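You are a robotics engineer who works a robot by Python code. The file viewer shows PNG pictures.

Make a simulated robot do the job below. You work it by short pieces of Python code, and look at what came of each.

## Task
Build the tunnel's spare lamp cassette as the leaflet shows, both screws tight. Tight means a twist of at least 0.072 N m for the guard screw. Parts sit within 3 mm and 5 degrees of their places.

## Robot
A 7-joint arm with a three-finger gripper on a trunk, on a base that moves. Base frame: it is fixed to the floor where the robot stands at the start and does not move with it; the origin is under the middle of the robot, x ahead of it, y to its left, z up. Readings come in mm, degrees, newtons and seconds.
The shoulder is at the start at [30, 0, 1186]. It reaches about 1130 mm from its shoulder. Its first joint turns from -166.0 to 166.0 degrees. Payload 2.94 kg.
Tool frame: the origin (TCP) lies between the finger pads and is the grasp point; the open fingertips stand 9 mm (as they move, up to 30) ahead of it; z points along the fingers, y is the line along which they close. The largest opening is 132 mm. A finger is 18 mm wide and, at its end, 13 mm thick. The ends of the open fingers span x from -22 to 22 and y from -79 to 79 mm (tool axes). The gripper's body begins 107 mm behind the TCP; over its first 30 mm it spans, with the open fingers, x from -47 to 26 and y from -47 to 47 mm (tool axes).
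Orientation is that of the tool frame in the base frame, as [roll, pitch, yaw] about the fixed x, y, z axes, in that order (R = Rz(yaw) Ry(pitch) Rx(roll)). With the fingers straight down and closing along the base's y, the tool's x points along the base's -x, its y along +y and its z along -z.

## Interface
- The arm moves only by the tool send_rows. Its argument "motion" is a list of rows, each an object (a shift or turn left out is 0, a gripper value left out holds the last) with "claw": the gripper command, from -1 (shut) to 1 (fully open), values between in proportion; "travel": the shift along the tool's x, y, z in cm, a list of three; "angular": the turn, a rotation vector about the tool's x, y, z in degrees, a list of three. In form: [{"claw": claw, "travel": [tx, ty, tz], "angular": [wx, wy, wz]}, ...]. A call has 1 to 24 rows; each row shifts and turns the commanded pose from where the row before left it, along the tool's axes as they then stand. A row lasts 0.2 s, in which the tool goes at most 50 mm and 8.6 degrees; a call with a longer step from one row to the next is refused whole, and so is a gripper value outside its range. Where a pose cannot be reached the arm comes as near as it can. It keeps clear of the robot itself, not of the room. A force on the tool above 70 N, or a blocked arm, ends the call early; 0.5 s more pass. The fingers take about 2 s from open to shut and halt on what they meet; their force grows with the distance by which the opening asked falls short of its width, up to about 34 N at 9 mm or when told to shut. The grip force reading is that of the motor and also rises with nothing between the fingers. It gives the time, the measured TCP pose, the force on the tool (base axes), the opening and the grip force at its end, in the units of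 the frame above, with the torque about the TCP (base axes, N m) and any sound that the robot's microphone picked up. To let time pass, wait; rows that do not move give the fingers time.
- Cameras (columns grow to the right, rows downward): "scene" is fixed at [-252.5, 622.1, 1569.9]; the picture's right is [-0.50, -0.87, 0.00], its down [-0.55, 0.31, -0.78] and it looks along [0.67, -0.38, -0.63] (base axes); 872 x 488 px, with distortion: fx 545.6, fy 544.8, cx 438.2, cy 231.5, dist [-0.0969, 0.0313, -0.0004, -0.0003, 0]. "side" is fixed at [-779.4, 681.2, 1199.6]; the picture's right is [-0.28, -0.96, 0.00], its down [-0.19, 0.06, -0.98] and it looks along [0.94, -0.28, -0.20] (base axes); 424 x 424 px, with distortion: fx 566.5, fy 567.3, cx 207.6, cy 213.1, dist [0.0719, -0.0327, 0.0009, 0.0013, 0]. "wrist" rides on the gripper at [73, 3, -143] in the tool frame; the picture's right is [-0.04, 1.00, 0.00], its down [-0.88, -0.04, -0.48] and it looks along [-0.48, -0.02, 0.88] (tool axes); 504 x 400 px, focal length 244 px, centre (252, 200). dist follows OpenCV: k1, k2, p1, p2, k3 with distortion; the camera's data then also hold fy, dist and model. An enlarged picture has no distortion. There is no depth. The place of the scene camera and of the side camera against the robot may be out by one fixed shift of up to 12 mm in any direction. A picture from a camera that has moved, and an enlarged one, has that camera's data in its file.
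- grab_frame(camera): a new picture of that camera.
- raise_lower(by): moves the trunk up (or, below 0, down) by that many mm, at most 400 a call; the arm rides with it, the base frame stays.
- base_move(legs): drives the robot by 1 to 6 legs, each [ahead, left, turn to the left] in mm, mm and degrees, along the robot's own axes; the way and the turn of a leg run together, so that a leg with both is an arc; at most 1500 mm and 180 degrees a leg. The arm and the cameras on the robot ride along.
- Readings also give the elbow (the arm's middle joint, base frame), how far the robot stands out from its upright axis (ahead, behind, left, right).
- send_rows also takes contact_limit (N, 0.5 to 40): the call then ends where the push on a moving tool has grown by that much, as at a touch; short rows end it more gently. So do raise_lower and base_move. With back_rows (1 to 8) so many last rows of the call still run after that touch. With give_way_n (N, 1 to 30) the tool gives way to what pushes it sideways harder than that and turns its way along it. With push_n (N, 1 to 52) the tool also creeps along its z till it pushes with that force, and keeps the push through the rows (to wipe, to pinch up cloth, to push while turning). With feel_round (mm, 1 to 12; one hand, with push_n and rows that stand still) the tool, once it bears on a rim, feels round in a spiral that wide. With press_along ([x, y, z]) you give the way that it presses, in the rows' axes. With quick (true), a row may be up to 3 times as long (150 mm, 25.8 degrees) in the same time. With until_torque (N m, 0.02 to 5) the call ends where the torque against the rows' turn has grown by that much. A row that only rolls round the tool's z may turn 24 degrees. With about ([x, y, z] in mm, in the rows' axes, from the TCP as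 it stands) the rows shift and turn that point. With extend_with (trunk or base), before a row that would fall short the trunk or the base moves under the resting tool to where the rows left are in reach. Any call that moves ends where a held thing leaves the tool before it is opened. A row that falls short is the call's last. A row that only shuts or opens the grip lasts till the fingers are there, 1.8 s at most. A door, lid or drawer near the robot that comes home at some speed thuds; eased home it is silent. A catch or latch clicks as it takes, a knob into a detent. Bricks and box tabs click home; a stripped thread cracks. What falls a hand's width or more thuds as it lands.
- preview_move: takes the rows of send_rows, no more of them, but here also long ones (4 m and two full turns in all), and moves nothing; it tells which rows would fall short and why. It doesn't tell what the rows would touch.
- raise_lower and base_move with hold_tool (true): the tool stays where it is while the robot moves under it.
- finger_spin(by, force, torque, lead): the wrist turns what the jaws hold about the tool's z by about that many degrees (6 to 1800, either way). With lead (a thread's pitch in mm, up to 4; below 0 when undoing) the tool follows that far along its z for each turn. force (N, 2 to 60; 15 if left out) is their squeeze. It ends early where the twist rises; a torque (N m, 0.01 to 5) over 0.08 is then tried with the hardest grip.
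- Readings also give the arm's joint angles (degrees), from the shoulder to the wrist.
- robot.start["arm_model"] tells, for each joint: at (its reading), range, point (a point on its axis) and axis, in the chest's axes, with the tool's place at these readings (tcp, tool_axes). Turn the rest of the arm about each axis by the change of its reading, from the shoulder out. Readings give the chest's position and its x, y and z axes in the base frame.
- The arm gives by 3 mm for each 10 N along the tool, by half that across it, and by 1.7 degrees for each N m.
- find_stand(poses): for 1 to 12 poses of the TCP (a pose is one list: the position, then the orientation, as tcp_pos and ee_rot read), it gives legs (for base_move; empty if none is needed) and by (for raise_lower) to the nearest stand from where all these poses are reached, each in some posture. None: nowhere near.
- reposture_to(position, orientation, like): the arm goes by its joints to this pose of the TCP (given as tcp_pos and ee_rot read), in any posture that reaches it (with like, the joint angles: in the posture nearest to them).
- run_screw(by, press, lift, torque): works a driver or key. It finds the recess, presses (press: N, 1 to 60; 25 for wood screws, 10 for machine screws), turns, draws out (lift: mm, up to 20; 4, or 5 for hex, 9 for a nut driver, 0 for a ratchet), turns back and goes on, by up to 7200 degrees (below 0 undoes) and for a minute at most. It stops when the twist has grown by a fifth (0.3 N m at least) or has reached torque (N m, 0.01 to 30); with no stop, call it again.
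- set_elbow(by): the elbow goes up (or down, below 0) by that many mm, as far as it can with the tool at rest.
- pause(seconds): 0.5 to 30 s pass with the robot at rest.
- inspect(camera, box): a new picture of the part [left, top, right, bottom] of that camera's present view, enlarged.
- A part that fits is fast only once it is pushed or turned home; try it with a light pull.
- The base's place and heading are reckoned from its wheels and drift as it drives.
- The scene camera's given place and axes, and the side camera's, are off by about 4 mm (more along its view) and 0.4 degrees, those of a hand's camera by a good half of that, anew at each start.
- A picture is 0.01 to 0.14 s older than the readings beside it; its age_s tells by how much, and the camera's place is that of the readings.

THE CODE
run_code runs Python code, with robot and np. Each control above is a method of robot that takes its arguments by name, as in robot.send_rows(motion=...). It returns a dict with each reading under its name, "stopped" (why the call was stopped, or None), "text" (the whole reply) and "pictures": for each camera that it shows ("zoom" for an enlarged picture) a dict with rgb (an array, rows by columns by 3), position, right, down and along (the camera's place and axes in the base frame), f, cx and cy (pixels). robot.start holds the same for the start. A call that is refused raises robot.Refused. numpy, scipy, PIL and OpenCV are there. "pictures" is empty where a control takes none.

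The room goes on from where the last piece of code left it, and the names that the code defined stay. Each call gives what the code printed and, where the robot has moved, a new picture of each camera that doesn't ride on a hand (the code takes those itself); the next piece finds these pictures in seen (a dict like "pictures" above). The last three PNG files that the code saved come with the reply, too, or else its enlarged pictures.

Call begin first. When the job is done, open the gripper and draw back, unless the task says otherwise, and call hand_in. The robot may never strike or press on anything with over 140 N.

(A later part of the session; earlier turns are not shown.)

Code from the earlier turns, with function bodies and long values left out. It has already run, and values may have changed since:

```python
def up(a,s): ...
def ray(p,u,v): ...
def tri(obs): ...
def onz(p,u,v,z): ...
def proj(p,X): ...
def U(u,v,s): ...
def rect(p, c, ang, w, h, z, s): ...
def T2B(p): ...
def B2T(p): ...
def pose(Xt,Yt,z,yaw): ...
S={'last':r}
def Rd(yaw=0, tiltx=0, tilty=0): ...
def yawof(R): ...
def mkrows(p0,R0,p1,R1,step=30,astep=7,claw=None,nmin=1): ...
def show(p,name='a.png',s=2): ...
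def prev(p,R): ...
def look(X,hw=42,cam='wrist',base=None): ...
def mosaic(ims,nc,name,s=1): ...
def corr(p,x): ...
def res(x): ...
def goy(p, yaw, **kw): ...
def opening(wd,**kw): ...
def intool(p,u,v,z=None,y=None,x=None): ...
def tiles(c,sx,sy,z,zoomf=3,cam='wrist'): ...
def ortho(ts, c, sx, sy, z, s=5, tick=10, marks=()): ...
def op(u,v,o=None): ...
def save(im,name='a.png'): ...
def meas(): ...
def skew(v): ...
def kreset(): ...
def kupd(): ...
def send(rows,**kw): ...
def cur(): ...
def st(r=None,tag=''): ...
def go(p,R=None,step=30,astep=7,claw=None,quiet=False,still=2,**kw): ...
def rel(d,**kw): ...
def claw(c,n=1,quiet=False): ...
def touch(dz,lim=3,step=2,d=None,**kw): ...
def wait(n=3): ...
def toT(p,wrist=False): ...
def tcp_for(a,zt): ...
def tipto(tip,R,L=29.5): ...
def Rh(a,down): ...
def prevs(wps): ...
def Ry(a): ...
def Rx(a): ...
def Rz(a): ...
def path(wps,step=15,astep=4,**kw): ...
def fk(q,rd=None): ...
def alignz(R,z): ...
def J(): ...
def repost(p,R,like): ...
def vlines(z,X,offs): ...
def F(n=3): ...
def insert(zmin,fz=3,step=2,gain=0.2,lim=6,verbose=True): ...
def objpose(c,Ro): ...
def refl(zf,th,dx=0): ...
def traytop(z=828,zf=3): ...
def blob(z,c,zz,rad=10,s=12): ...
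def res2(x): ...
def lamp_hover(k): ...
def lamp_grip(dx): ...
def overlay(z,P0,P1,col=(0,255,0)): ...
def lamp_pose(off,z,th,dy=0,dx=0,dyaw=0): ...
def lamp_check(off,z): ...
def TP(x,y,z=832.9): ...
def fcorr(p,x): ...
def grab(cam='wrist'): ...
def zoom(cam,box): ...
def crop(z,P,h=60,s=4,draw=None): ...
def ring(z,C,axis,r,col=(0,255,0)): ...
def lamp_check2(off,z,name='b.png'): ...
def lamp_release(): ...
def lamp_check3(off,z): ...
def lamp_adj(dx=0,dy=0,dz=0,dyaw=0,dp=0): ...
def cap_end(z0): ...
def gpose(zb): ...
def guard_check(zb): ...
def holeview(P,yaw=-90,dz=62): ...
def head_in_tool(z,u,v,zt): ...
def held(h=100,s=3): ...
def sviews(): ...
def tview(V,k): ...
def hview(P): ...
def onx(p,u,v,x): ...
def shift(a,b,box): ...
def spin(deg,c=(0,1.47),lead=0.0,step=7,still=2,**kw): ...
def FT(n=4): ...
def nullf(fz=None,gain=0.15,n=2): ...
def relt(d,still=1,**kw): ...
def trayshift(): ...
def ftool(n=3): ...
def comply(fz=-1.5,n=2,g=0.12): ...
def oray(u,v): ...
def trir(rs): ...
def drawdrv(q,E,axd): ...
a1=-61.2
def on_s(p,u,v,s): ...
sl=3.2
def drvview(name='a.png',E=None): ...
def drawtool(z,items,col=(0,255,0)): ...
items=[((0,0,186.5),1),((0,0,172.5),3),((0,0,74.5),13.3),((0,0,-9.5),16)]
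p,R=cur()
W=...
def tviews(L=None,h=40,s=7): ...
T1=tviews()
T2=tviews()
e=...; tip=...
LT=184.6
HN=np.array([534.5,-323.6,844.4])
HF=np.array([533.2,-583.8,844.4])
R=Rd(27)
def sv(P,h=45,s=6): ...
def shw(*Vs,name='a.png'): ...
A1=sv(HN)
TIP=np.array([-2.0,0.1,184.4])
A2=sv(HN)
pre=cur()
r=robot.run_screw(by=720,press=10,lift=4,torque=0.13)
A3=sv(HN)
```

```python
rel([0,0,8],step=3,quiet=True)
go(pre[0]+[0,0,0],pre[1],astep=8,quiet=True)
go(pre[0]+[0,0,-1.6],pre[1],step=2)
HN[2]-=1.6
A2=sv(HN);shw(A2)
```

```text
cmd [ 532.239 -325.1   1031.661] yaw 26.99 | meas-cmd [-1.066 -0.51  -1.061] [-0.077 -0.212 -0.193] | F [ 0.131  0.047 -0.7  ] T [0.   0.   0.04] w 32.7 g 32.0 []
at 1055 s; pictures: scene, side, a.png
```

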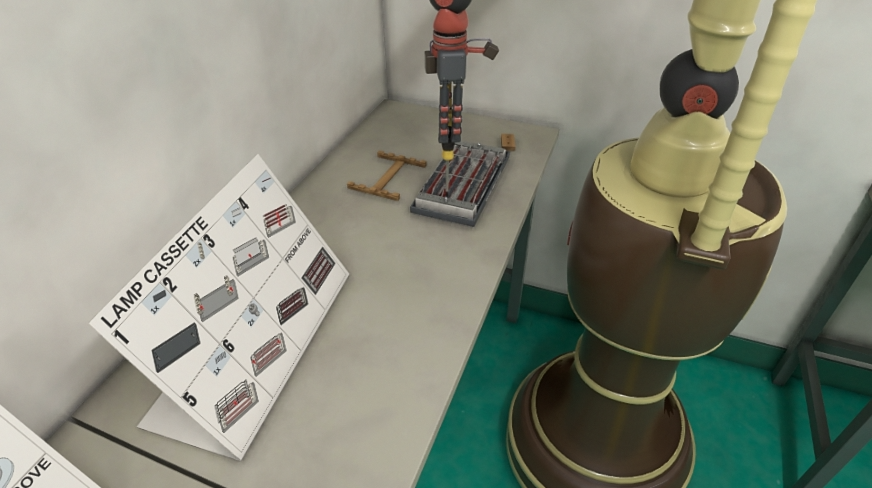

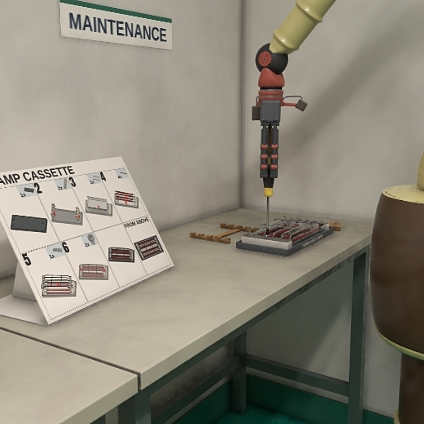

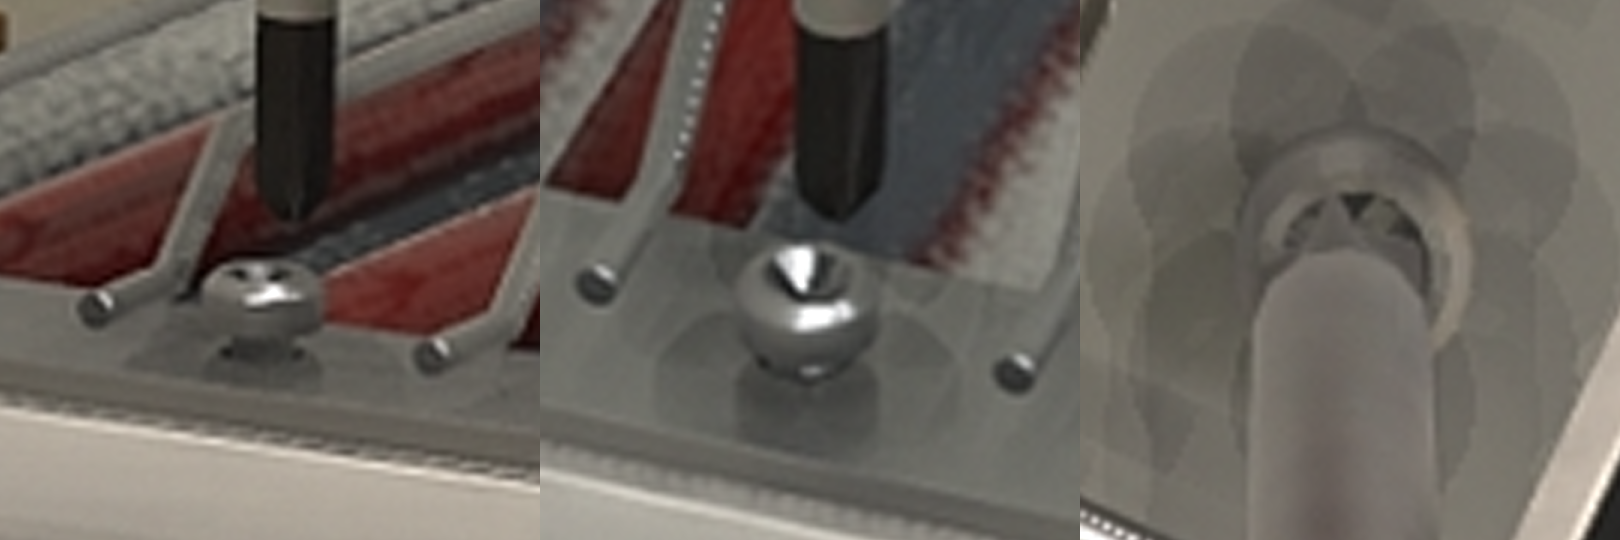

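```python
relt([-2.1,0.5,-0.8],still=3)
A2=sv(HN)
pre=cur()
def runs(by,torque=0.13,press=10):
    r=robot.run_screw(by=by,press=press,lift=4,torque=torque);S['last']=r;kreset();print('t',r['t'],r['stopped']);st();return r
r=runs(720)
A3=sv(HN);shw(A2,A3)
```

```text
t 1103.6 None
 cmd [ 532.115 -323.398 1023.3  ] yaw -97.20 | meas-cmd [0. 0. 0.] [0. 0. 0.] | F [ 0.989  0.867 -0.1  ] T [-0.008 -0.072 -0.01 ] w 32.7 g 32.0 ['turned: 718.0']
at 1104 s; pictures: scene, side, a.png
```

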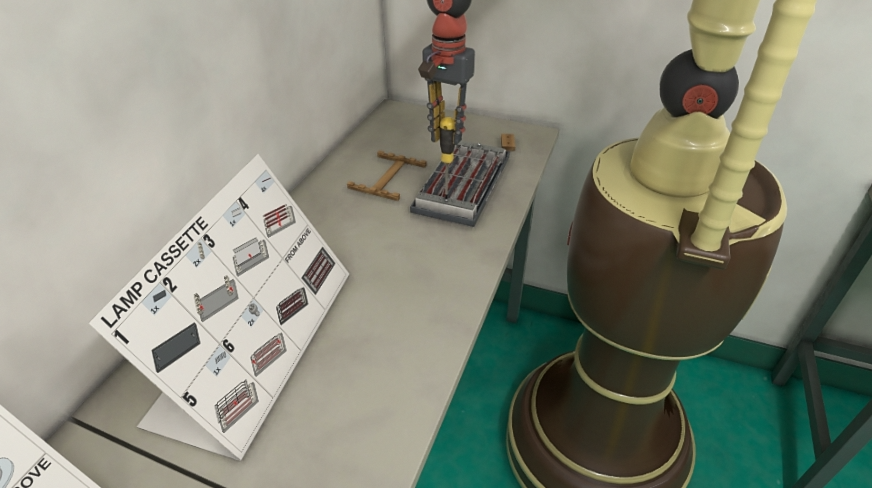

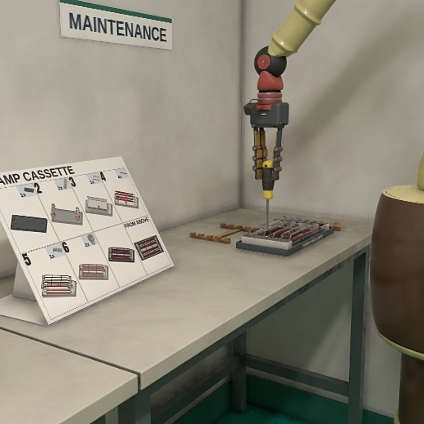

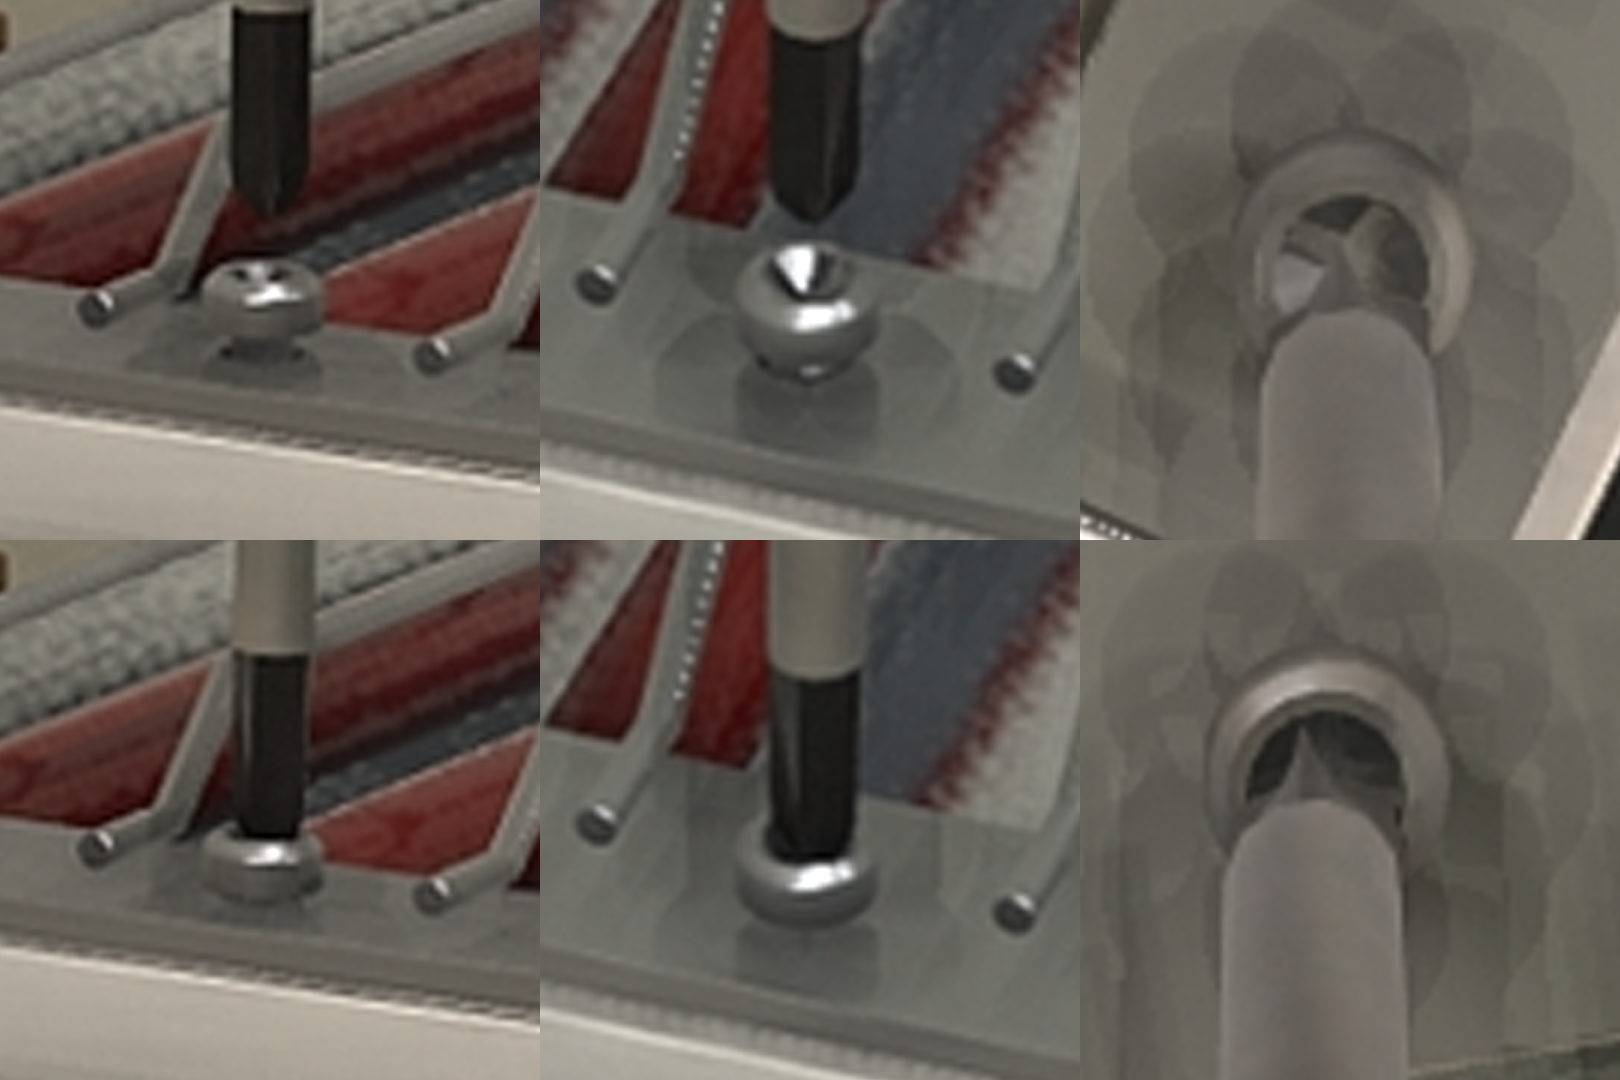

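```python
HN[2]-=1.6
rel([0,0,10],step=3,quiet=True);rel([0,0,20],step=10,quiet=True)
R=Rd(27)
go(np.r_[HF[:2],872]-R@TIP,R,step=25,astep=8,quiet=True)
go(HF+[0,0,6]-R@TIP,R,step=6,contact_limit=3);print(J())
A1=sv(HF);shw(A1)
```

```text
cmd [ 531.588 -584.626 1033.828] yaw 27.06 | meas-cmd [ 0.154  0.199 -1.228] [0.193 0.195 0.142] | F [ 0.383 -0.073 -0.78 ] T [-0.013 -0.015  0.   ] w 32.7 g 32.7 []
[ 28.4   6.2  30.6  97.5   0.2  45.9 -56.1]
at 1112 s; pictures: scene, side, a.png
```

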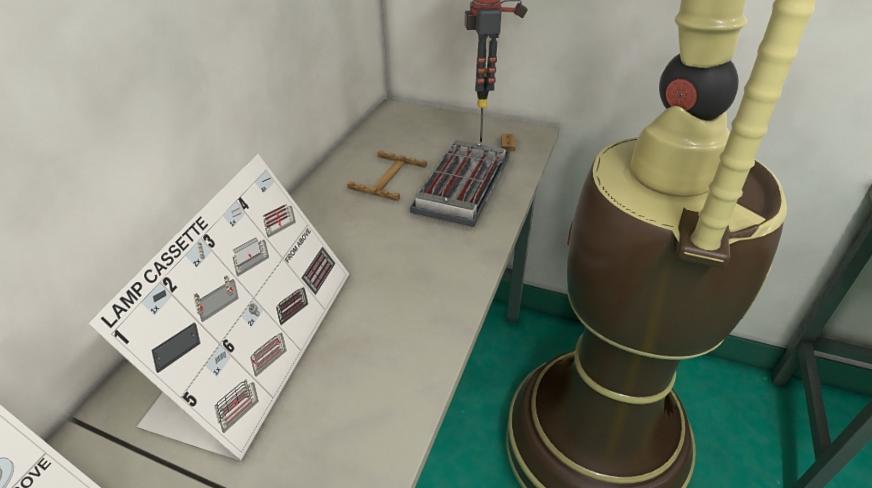

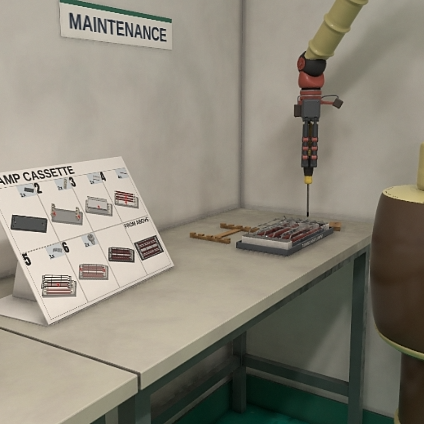

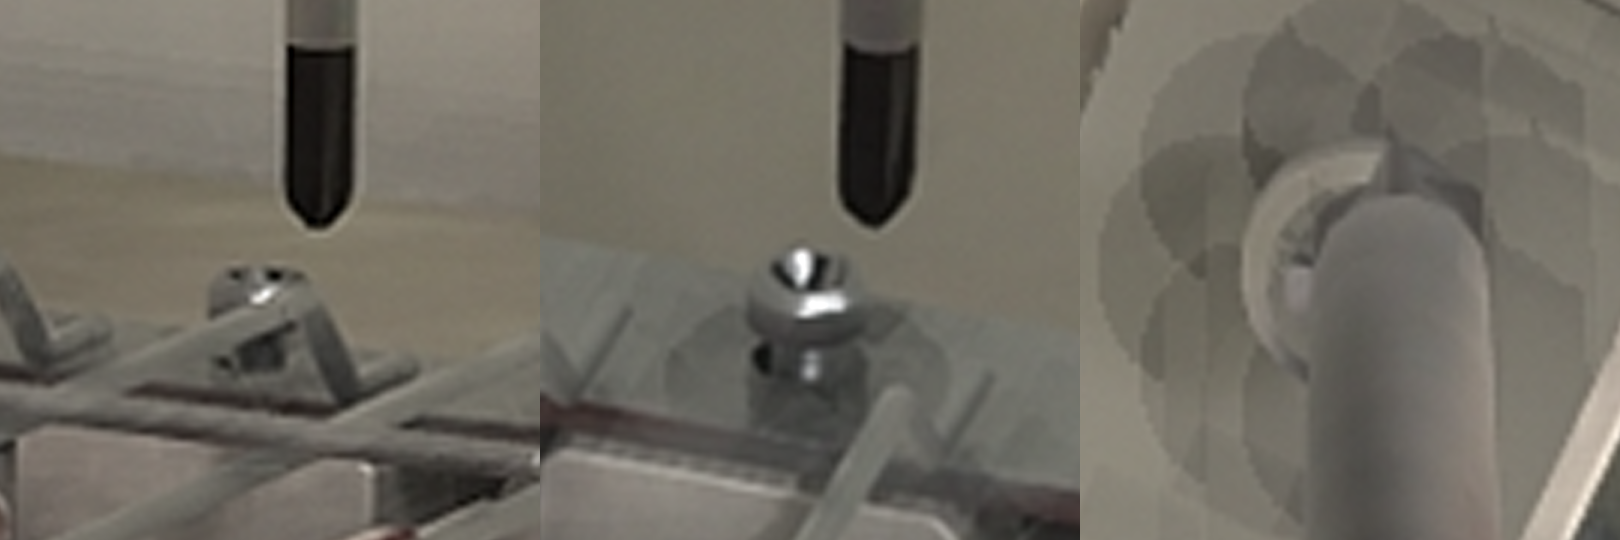

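```python
def shaft_top(w,u,vtop):
    # top of the grey shaft's end circle (radius 3 mm) in the wrist picture
    q=intool(w,u,vtop,z=170.5);return q-[3,0,0]
print('before',shaft_top(T2['wrist'],281,314),'N1',shaft_top(A2['wrist'],268,308),'now',shaft_top(A1['wrist'],320,196))
relt([-4.6,-1.3,-0.7],still=3)
A2=sv(HF);shw(A2)
zw=zoom('wrist',[252-100,200-100,252+100,200+60]);show(drawtool(zw,items),'b.png',2)
```

```text
before [ -1.865   0.353 170.5  ] N1 [ -0.245   0.961 170.5  ] now [  1.12    0.758 170.5  ]
at 1113 s; pictures: scene, side, a.png, b.png
```

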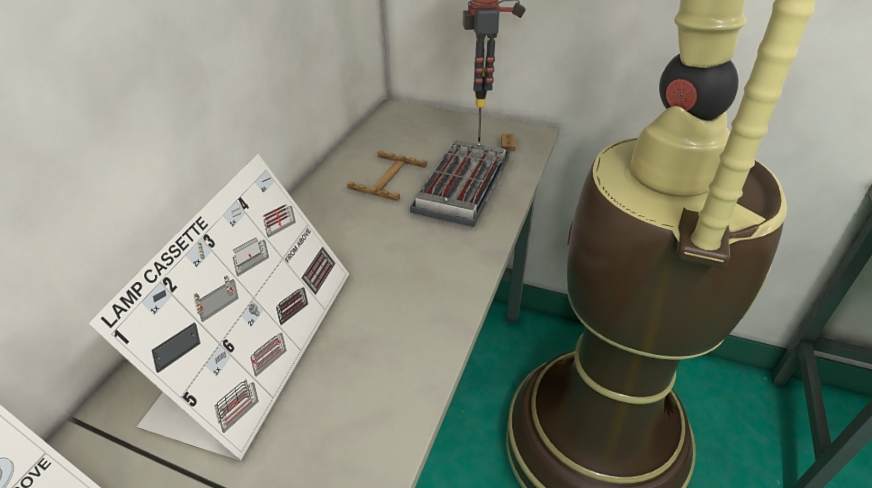

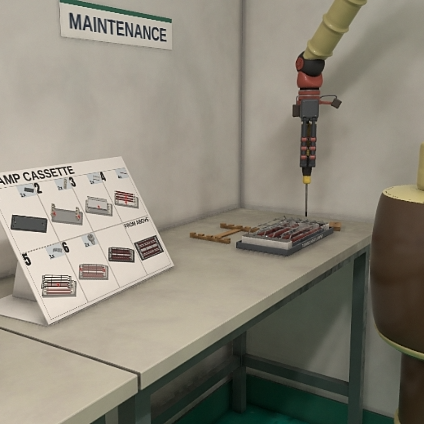

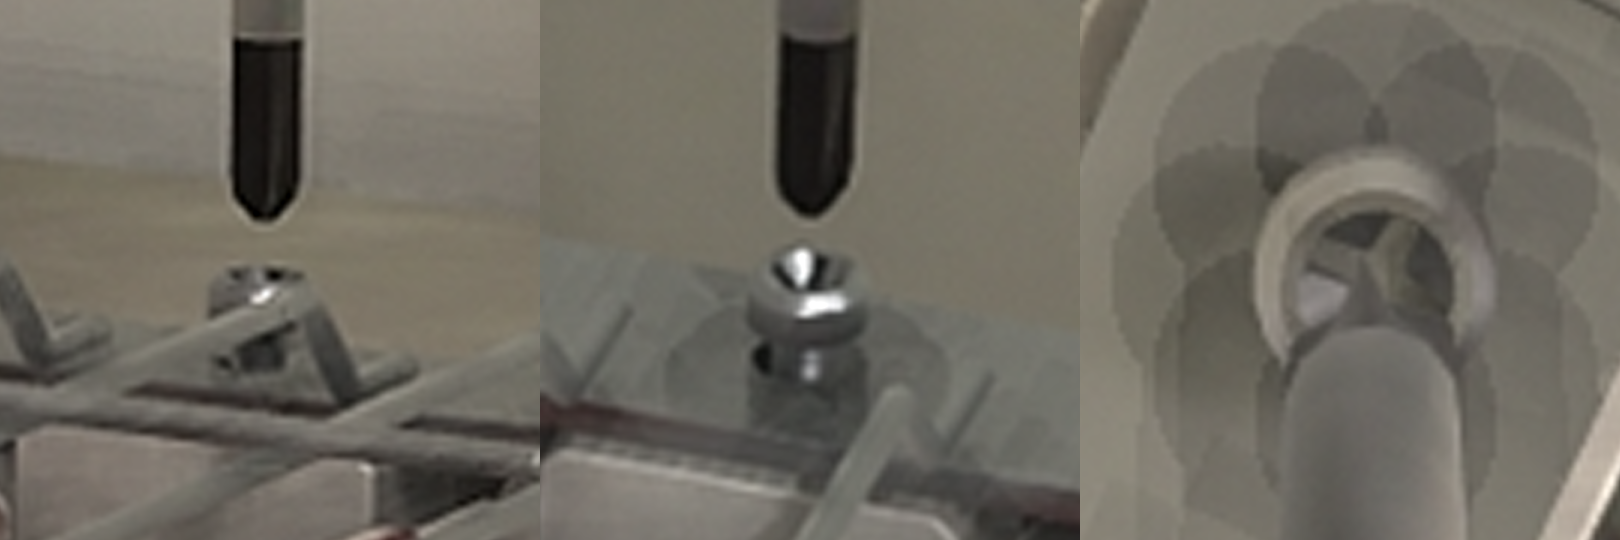

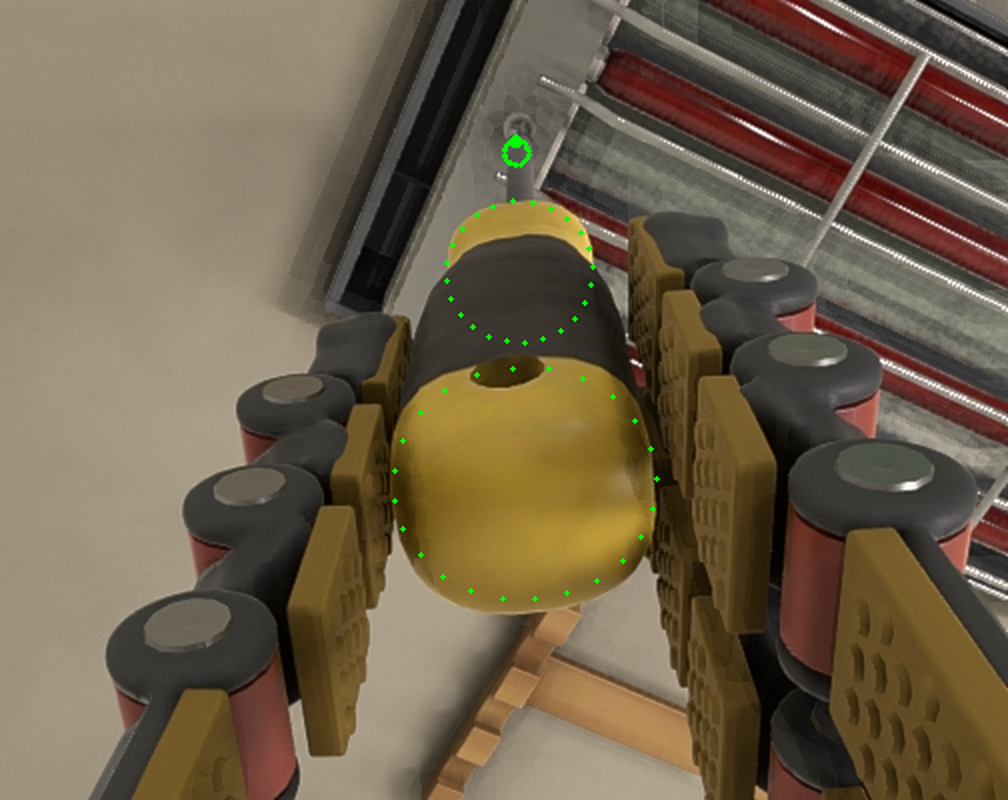

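```python
TIP=np.array([1.3,0.8,184.4])
pre=cur()
r=runs(720)
A3=sv(HF)
def back(pre,dz):
    rel([0,0,9],step=3,quiet=True)
    go(pre[0]+[0,0,2],pre[1],astep=8,quiet=True,still=3)
    go(pre[0]+[0,0,dz],pre[1],step=2,still=3,quiet=True)
back(pre,-1.2);HF[2]-=1.6
A2=sv(HF);shw(A3,A2)
```

```text
t 1172.1 None
 cmd [ 534.243 -583.001 1024.6  ] yaw 13.80 | meas-cmd [0. 0. 0.] [0. 0. 0.] | F [0.986 0.086 0.   ] T [-0.085 -0.007  0.02 ] w 32.5 g 32.0 ['turned: 719.0']
at 1175 s; pictures: scene, side, a.png
```

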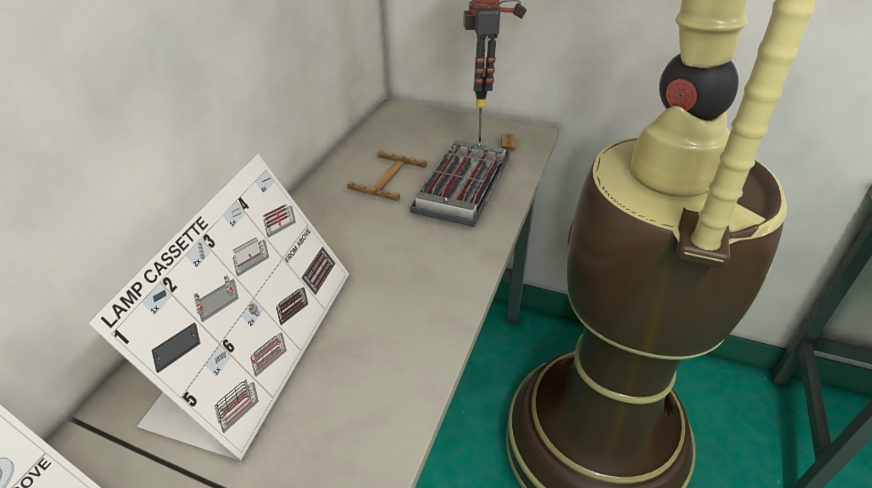

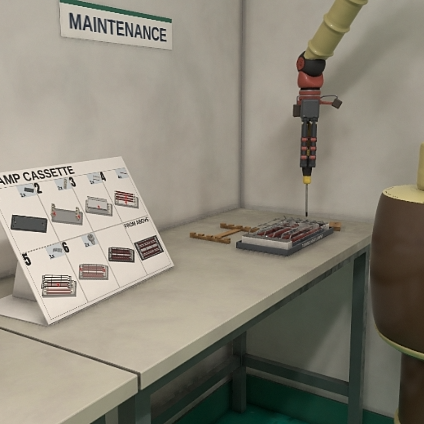

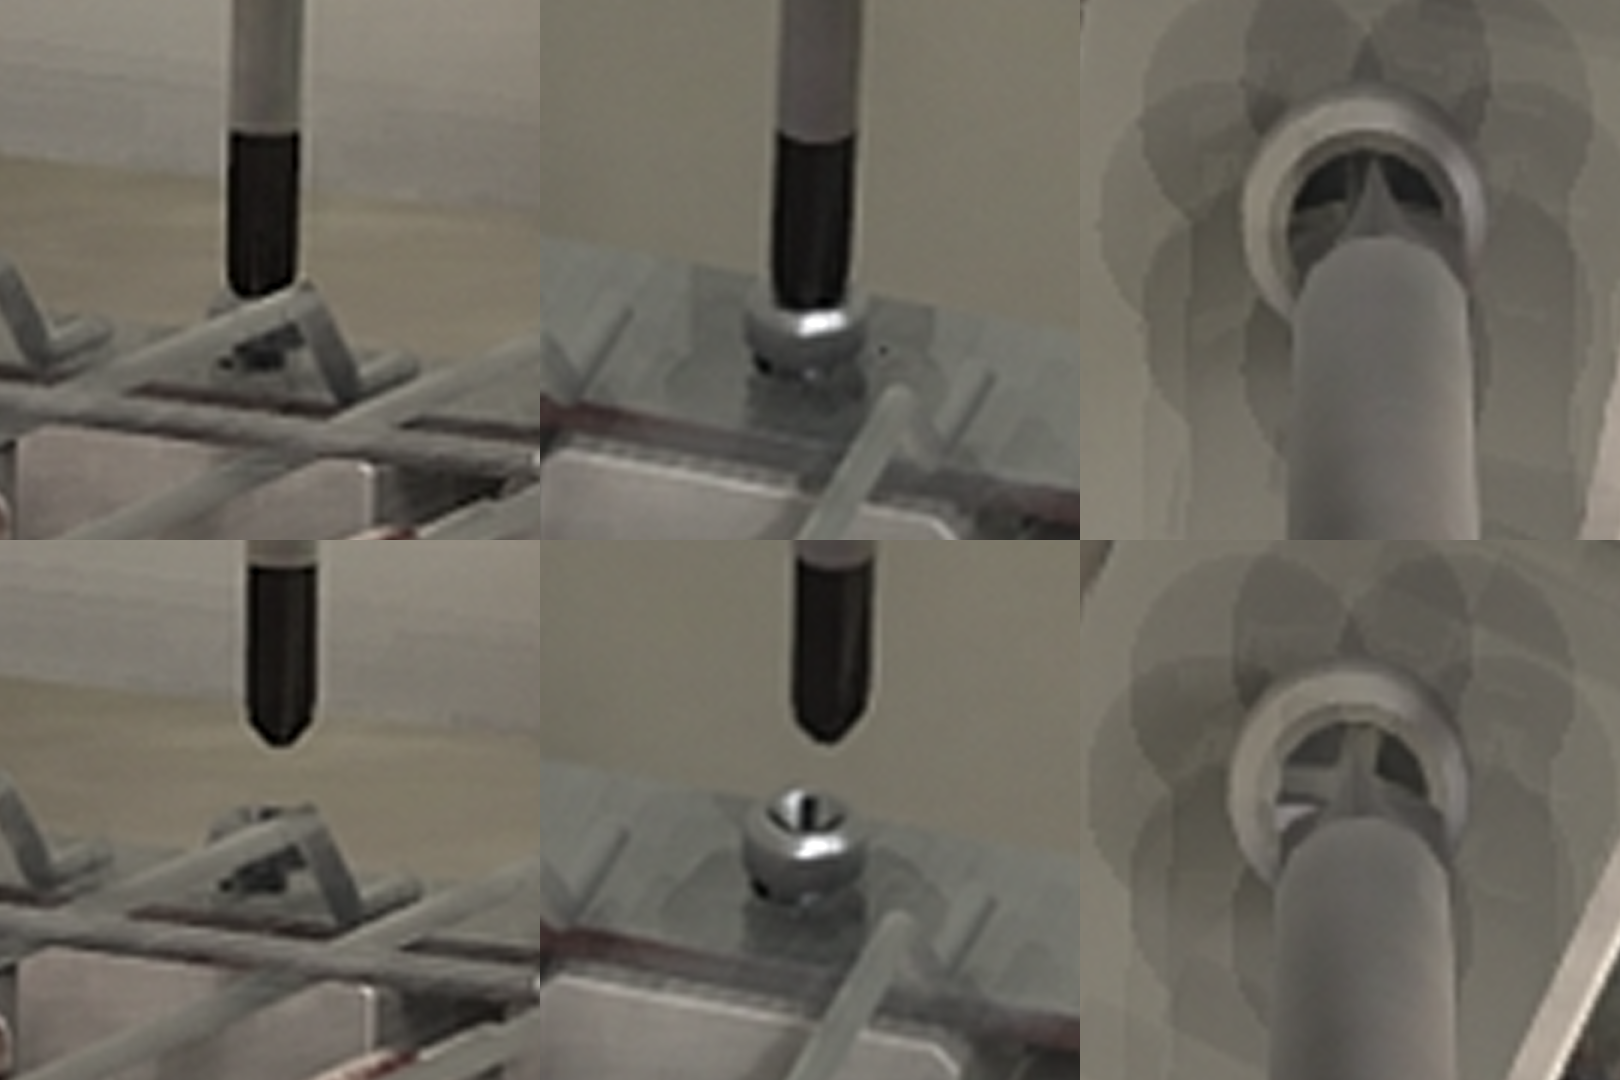

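```python
relt([-1.5,-0.4,0.8],still=3)
pre=cur()
r=runs(720)
A3=sv(HF)
back(pre,-1.4);HF[2]-=1.6
A2=sv(HF);shw(A3,A2)
```

```text
t 1225.1 None
 cmd [ 533.16  -585.225 1023.3  ] yaw -55.51 | meas-cmd [0. 0. 0.] [0. 0. 0.] | F [ 1.164 -0.324 -2.   ] T [-0.038 -0.216 -0.03 ] w 32.5 g 31.7 ['turned: 719.0']
at 1230 s; pictures: scene, side, a.png
```

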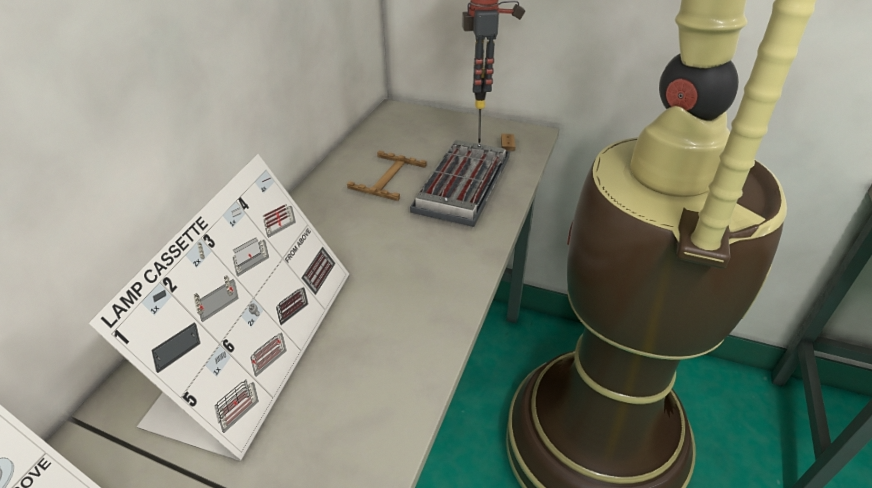

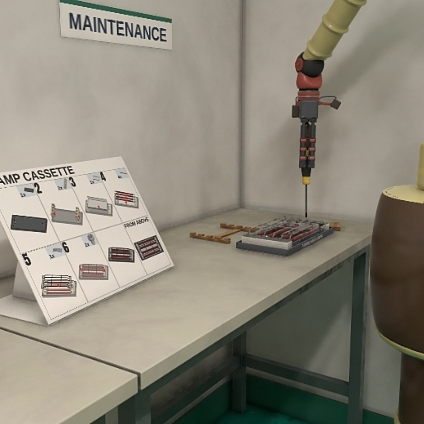

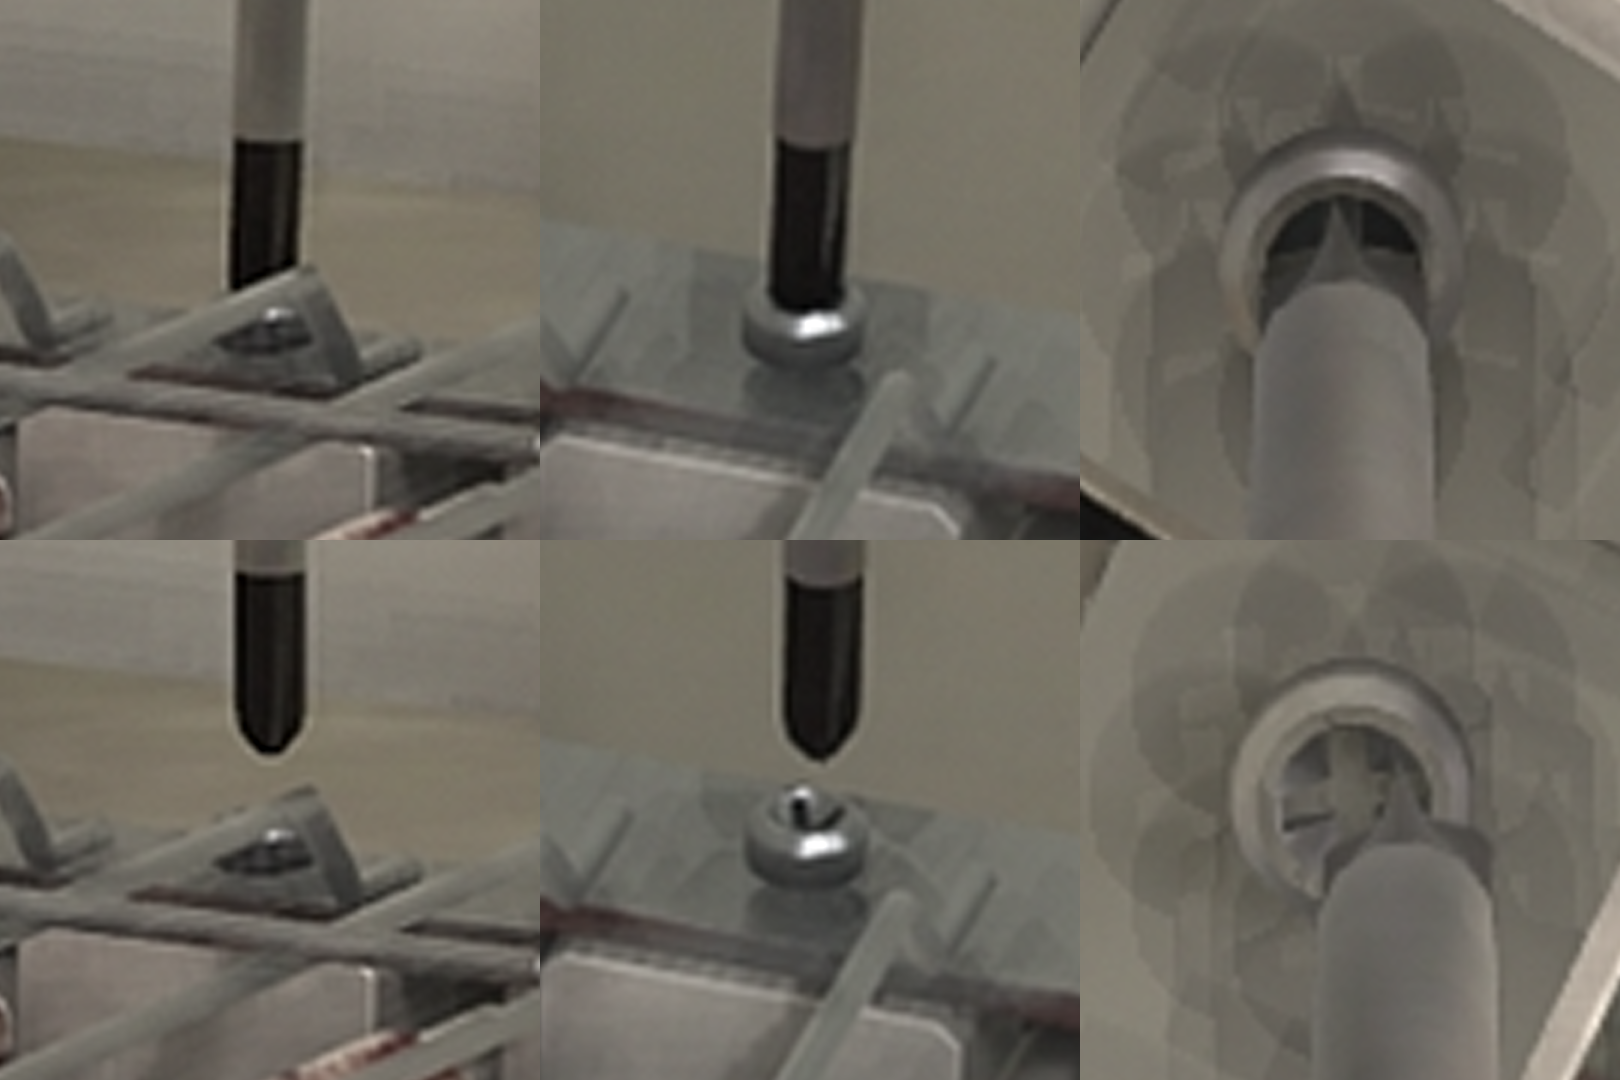

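```python
relt([-0.4,-2.0,0],still=3)
A2=sv(HF)
pre=cur()
r=runs(720,torque=0.13);print(r['text'])
A3=sv(HF);shw(A2,A3)
```

```text
t 1283.2 the twist has grown
 cmd [ 534.653 -582.823 1022.   ] yaw -51.22 | meas-cmd [0. 0. 0.] [0. 0. 0.] | F [-0.423 -0.037 -0.3  ] T [ 0.1   -0.005  0.04 ] w 32.5 g 31.3 ['turned: 162.0', 'stopped: the twist has grown']
t: 1283.2
tcp_pos: [784.2, -102.8, 1022.0]
ee_rot: [-179.2, 1.1, 168.8]
force: [-0.3, -0.3, -0.3]
wrist_torque: [0.08, 0.06, 0.04]
gripper_width: 32.5
grasp_force: 31.3
joint angles: [27.6, 6.0, 32.3, 97.2, -1.6, 43.6, 24.4]
elbow: [464.1, -165.7, 1559.1]
trunk travel left (down, up): [-250.0, 290.0]
robot x, y, heading: [248.3, -228.0, 39.7]
stands out: [555.0, 285.0, 272.0, 299.0]
chest position: [256.6, -225.5, 1185.8]
chest axes: [[0.7693, 0.6388, -0.0041], [-0.6388, 0.7693, 0.0006], [0.0036, 0.0022, 1.0]]
turned: 162.0
stopped: the twist has grown
at 1283 s; pictures: scene, side, a.png
```

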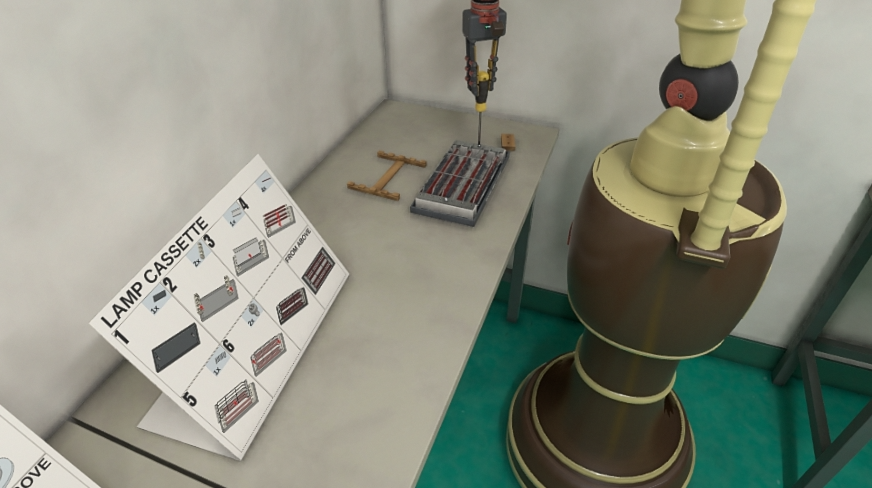

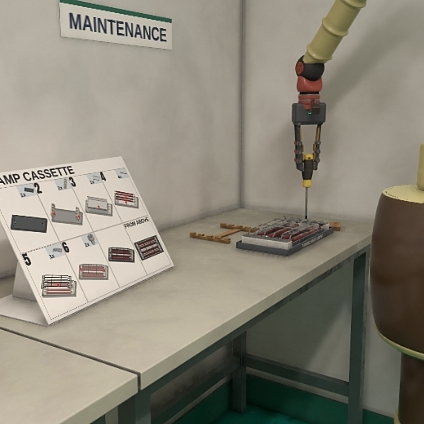

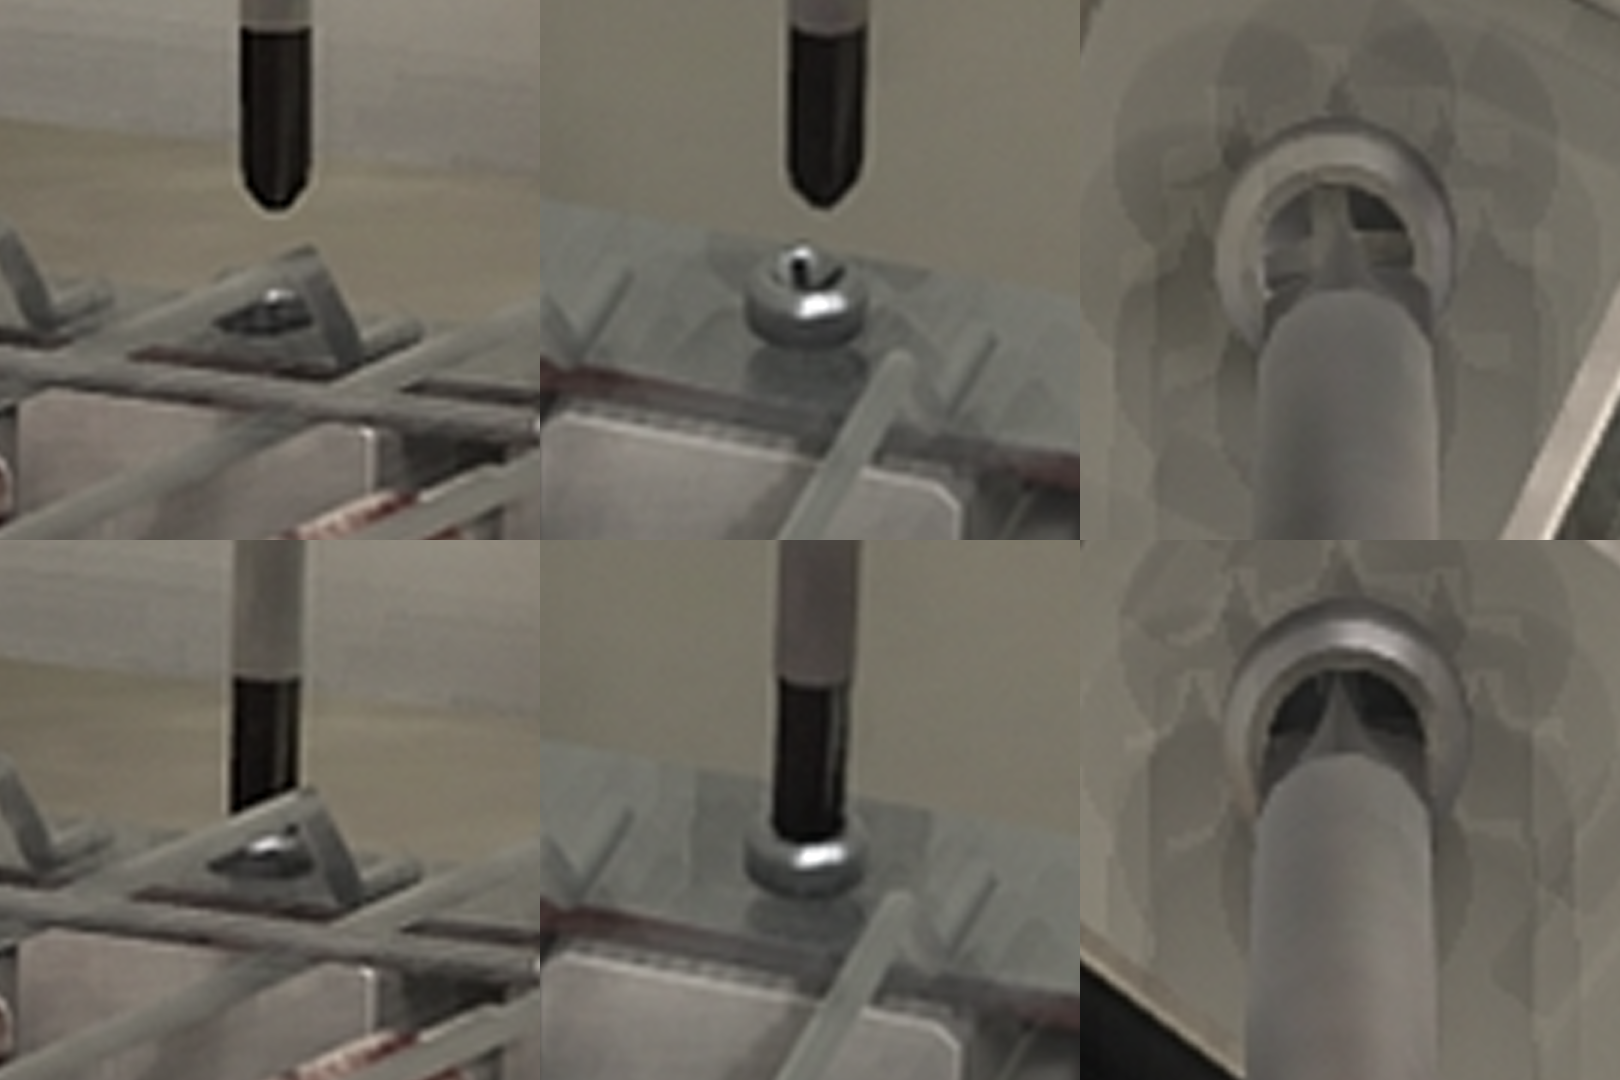

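```python
print(shaft_top(A3['wrist'],262,213))
def TQ(n=8,tip=None):
    f,t=FT(n);R=cur()[1];f=R.T@f;t=R.T@t
    tp=TIP if tip is None else tip
    return f,-(t-np.cross(tp,f)/1000)[2]
def press_to(fz=10):
    for i in range(10):
        f=ftool(2);e=fz-0.7+f[2]
        if abs(e)<1: break
        relt([np.clip(f[0]*0.15,-.4,.4),np.clip(f[1]*0.15,-.4,.4),np.clip(e*0.25,-1,1)],still=0)
    return f
q=shaft_top(A3['wrist'],262,213);TIP=np.array([q[0]*1.08,q[1]*1.08,184.2])
print(press_to(10));print(TQ(10))
B=[sv(HF)];ang=0
for i in range(14):
    spin(1.5,c=TIP[:2],still=1);ang+=1.5
    f,t=TQ(8);print(ang,f,round(t,3))
    if t>0.115: break
print(TQ(16))
B.append(sv(HF));shw(*B)
```

```text
[  5.35   1.1  170.5 ]
[  0.794  -0.669 -10.163]
(array([  0.783,  -0.503, -10.176]), np.float64(0.023434908869342477))
1.5 [ 0.377  0.036 -9.939] 0.025
3.0 [-0.116 -0.344 -9.874] 0.013
4.5 [ 0.17  -0.159 -9.556] 0.03
6.0 [  0.677  -0.232 -12.049] 0.01
7.5 [  0.813  -0.165 -12.344] 0.041
9.0 [  0.253  -0.816 -12.229] 0.024
10.5 [ 0.293  0.001 -9.817] 0.045
12.0 [ -0.083  -0.546 -10.134] 0.05
13.5 [-0.144 -0.7   -9.993] 0.056
15.0 [ 0.017 -0.69  -9.99 ] 0.043
16.5 [-0.395 -0.211 -9.825] 0.045
18.0 [-0.293 -0.251 -9.758] 0.072
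19.5 [ 0.392 -0.289 -9.864] 0.05
21.0 [  0.1    -0.123 -10.014] 0.061
(array([ 0.205, -0.244, -9.867]), np.float64(0.03279575295378439))
at 1342 s; pictures: scene, side, a.png
```

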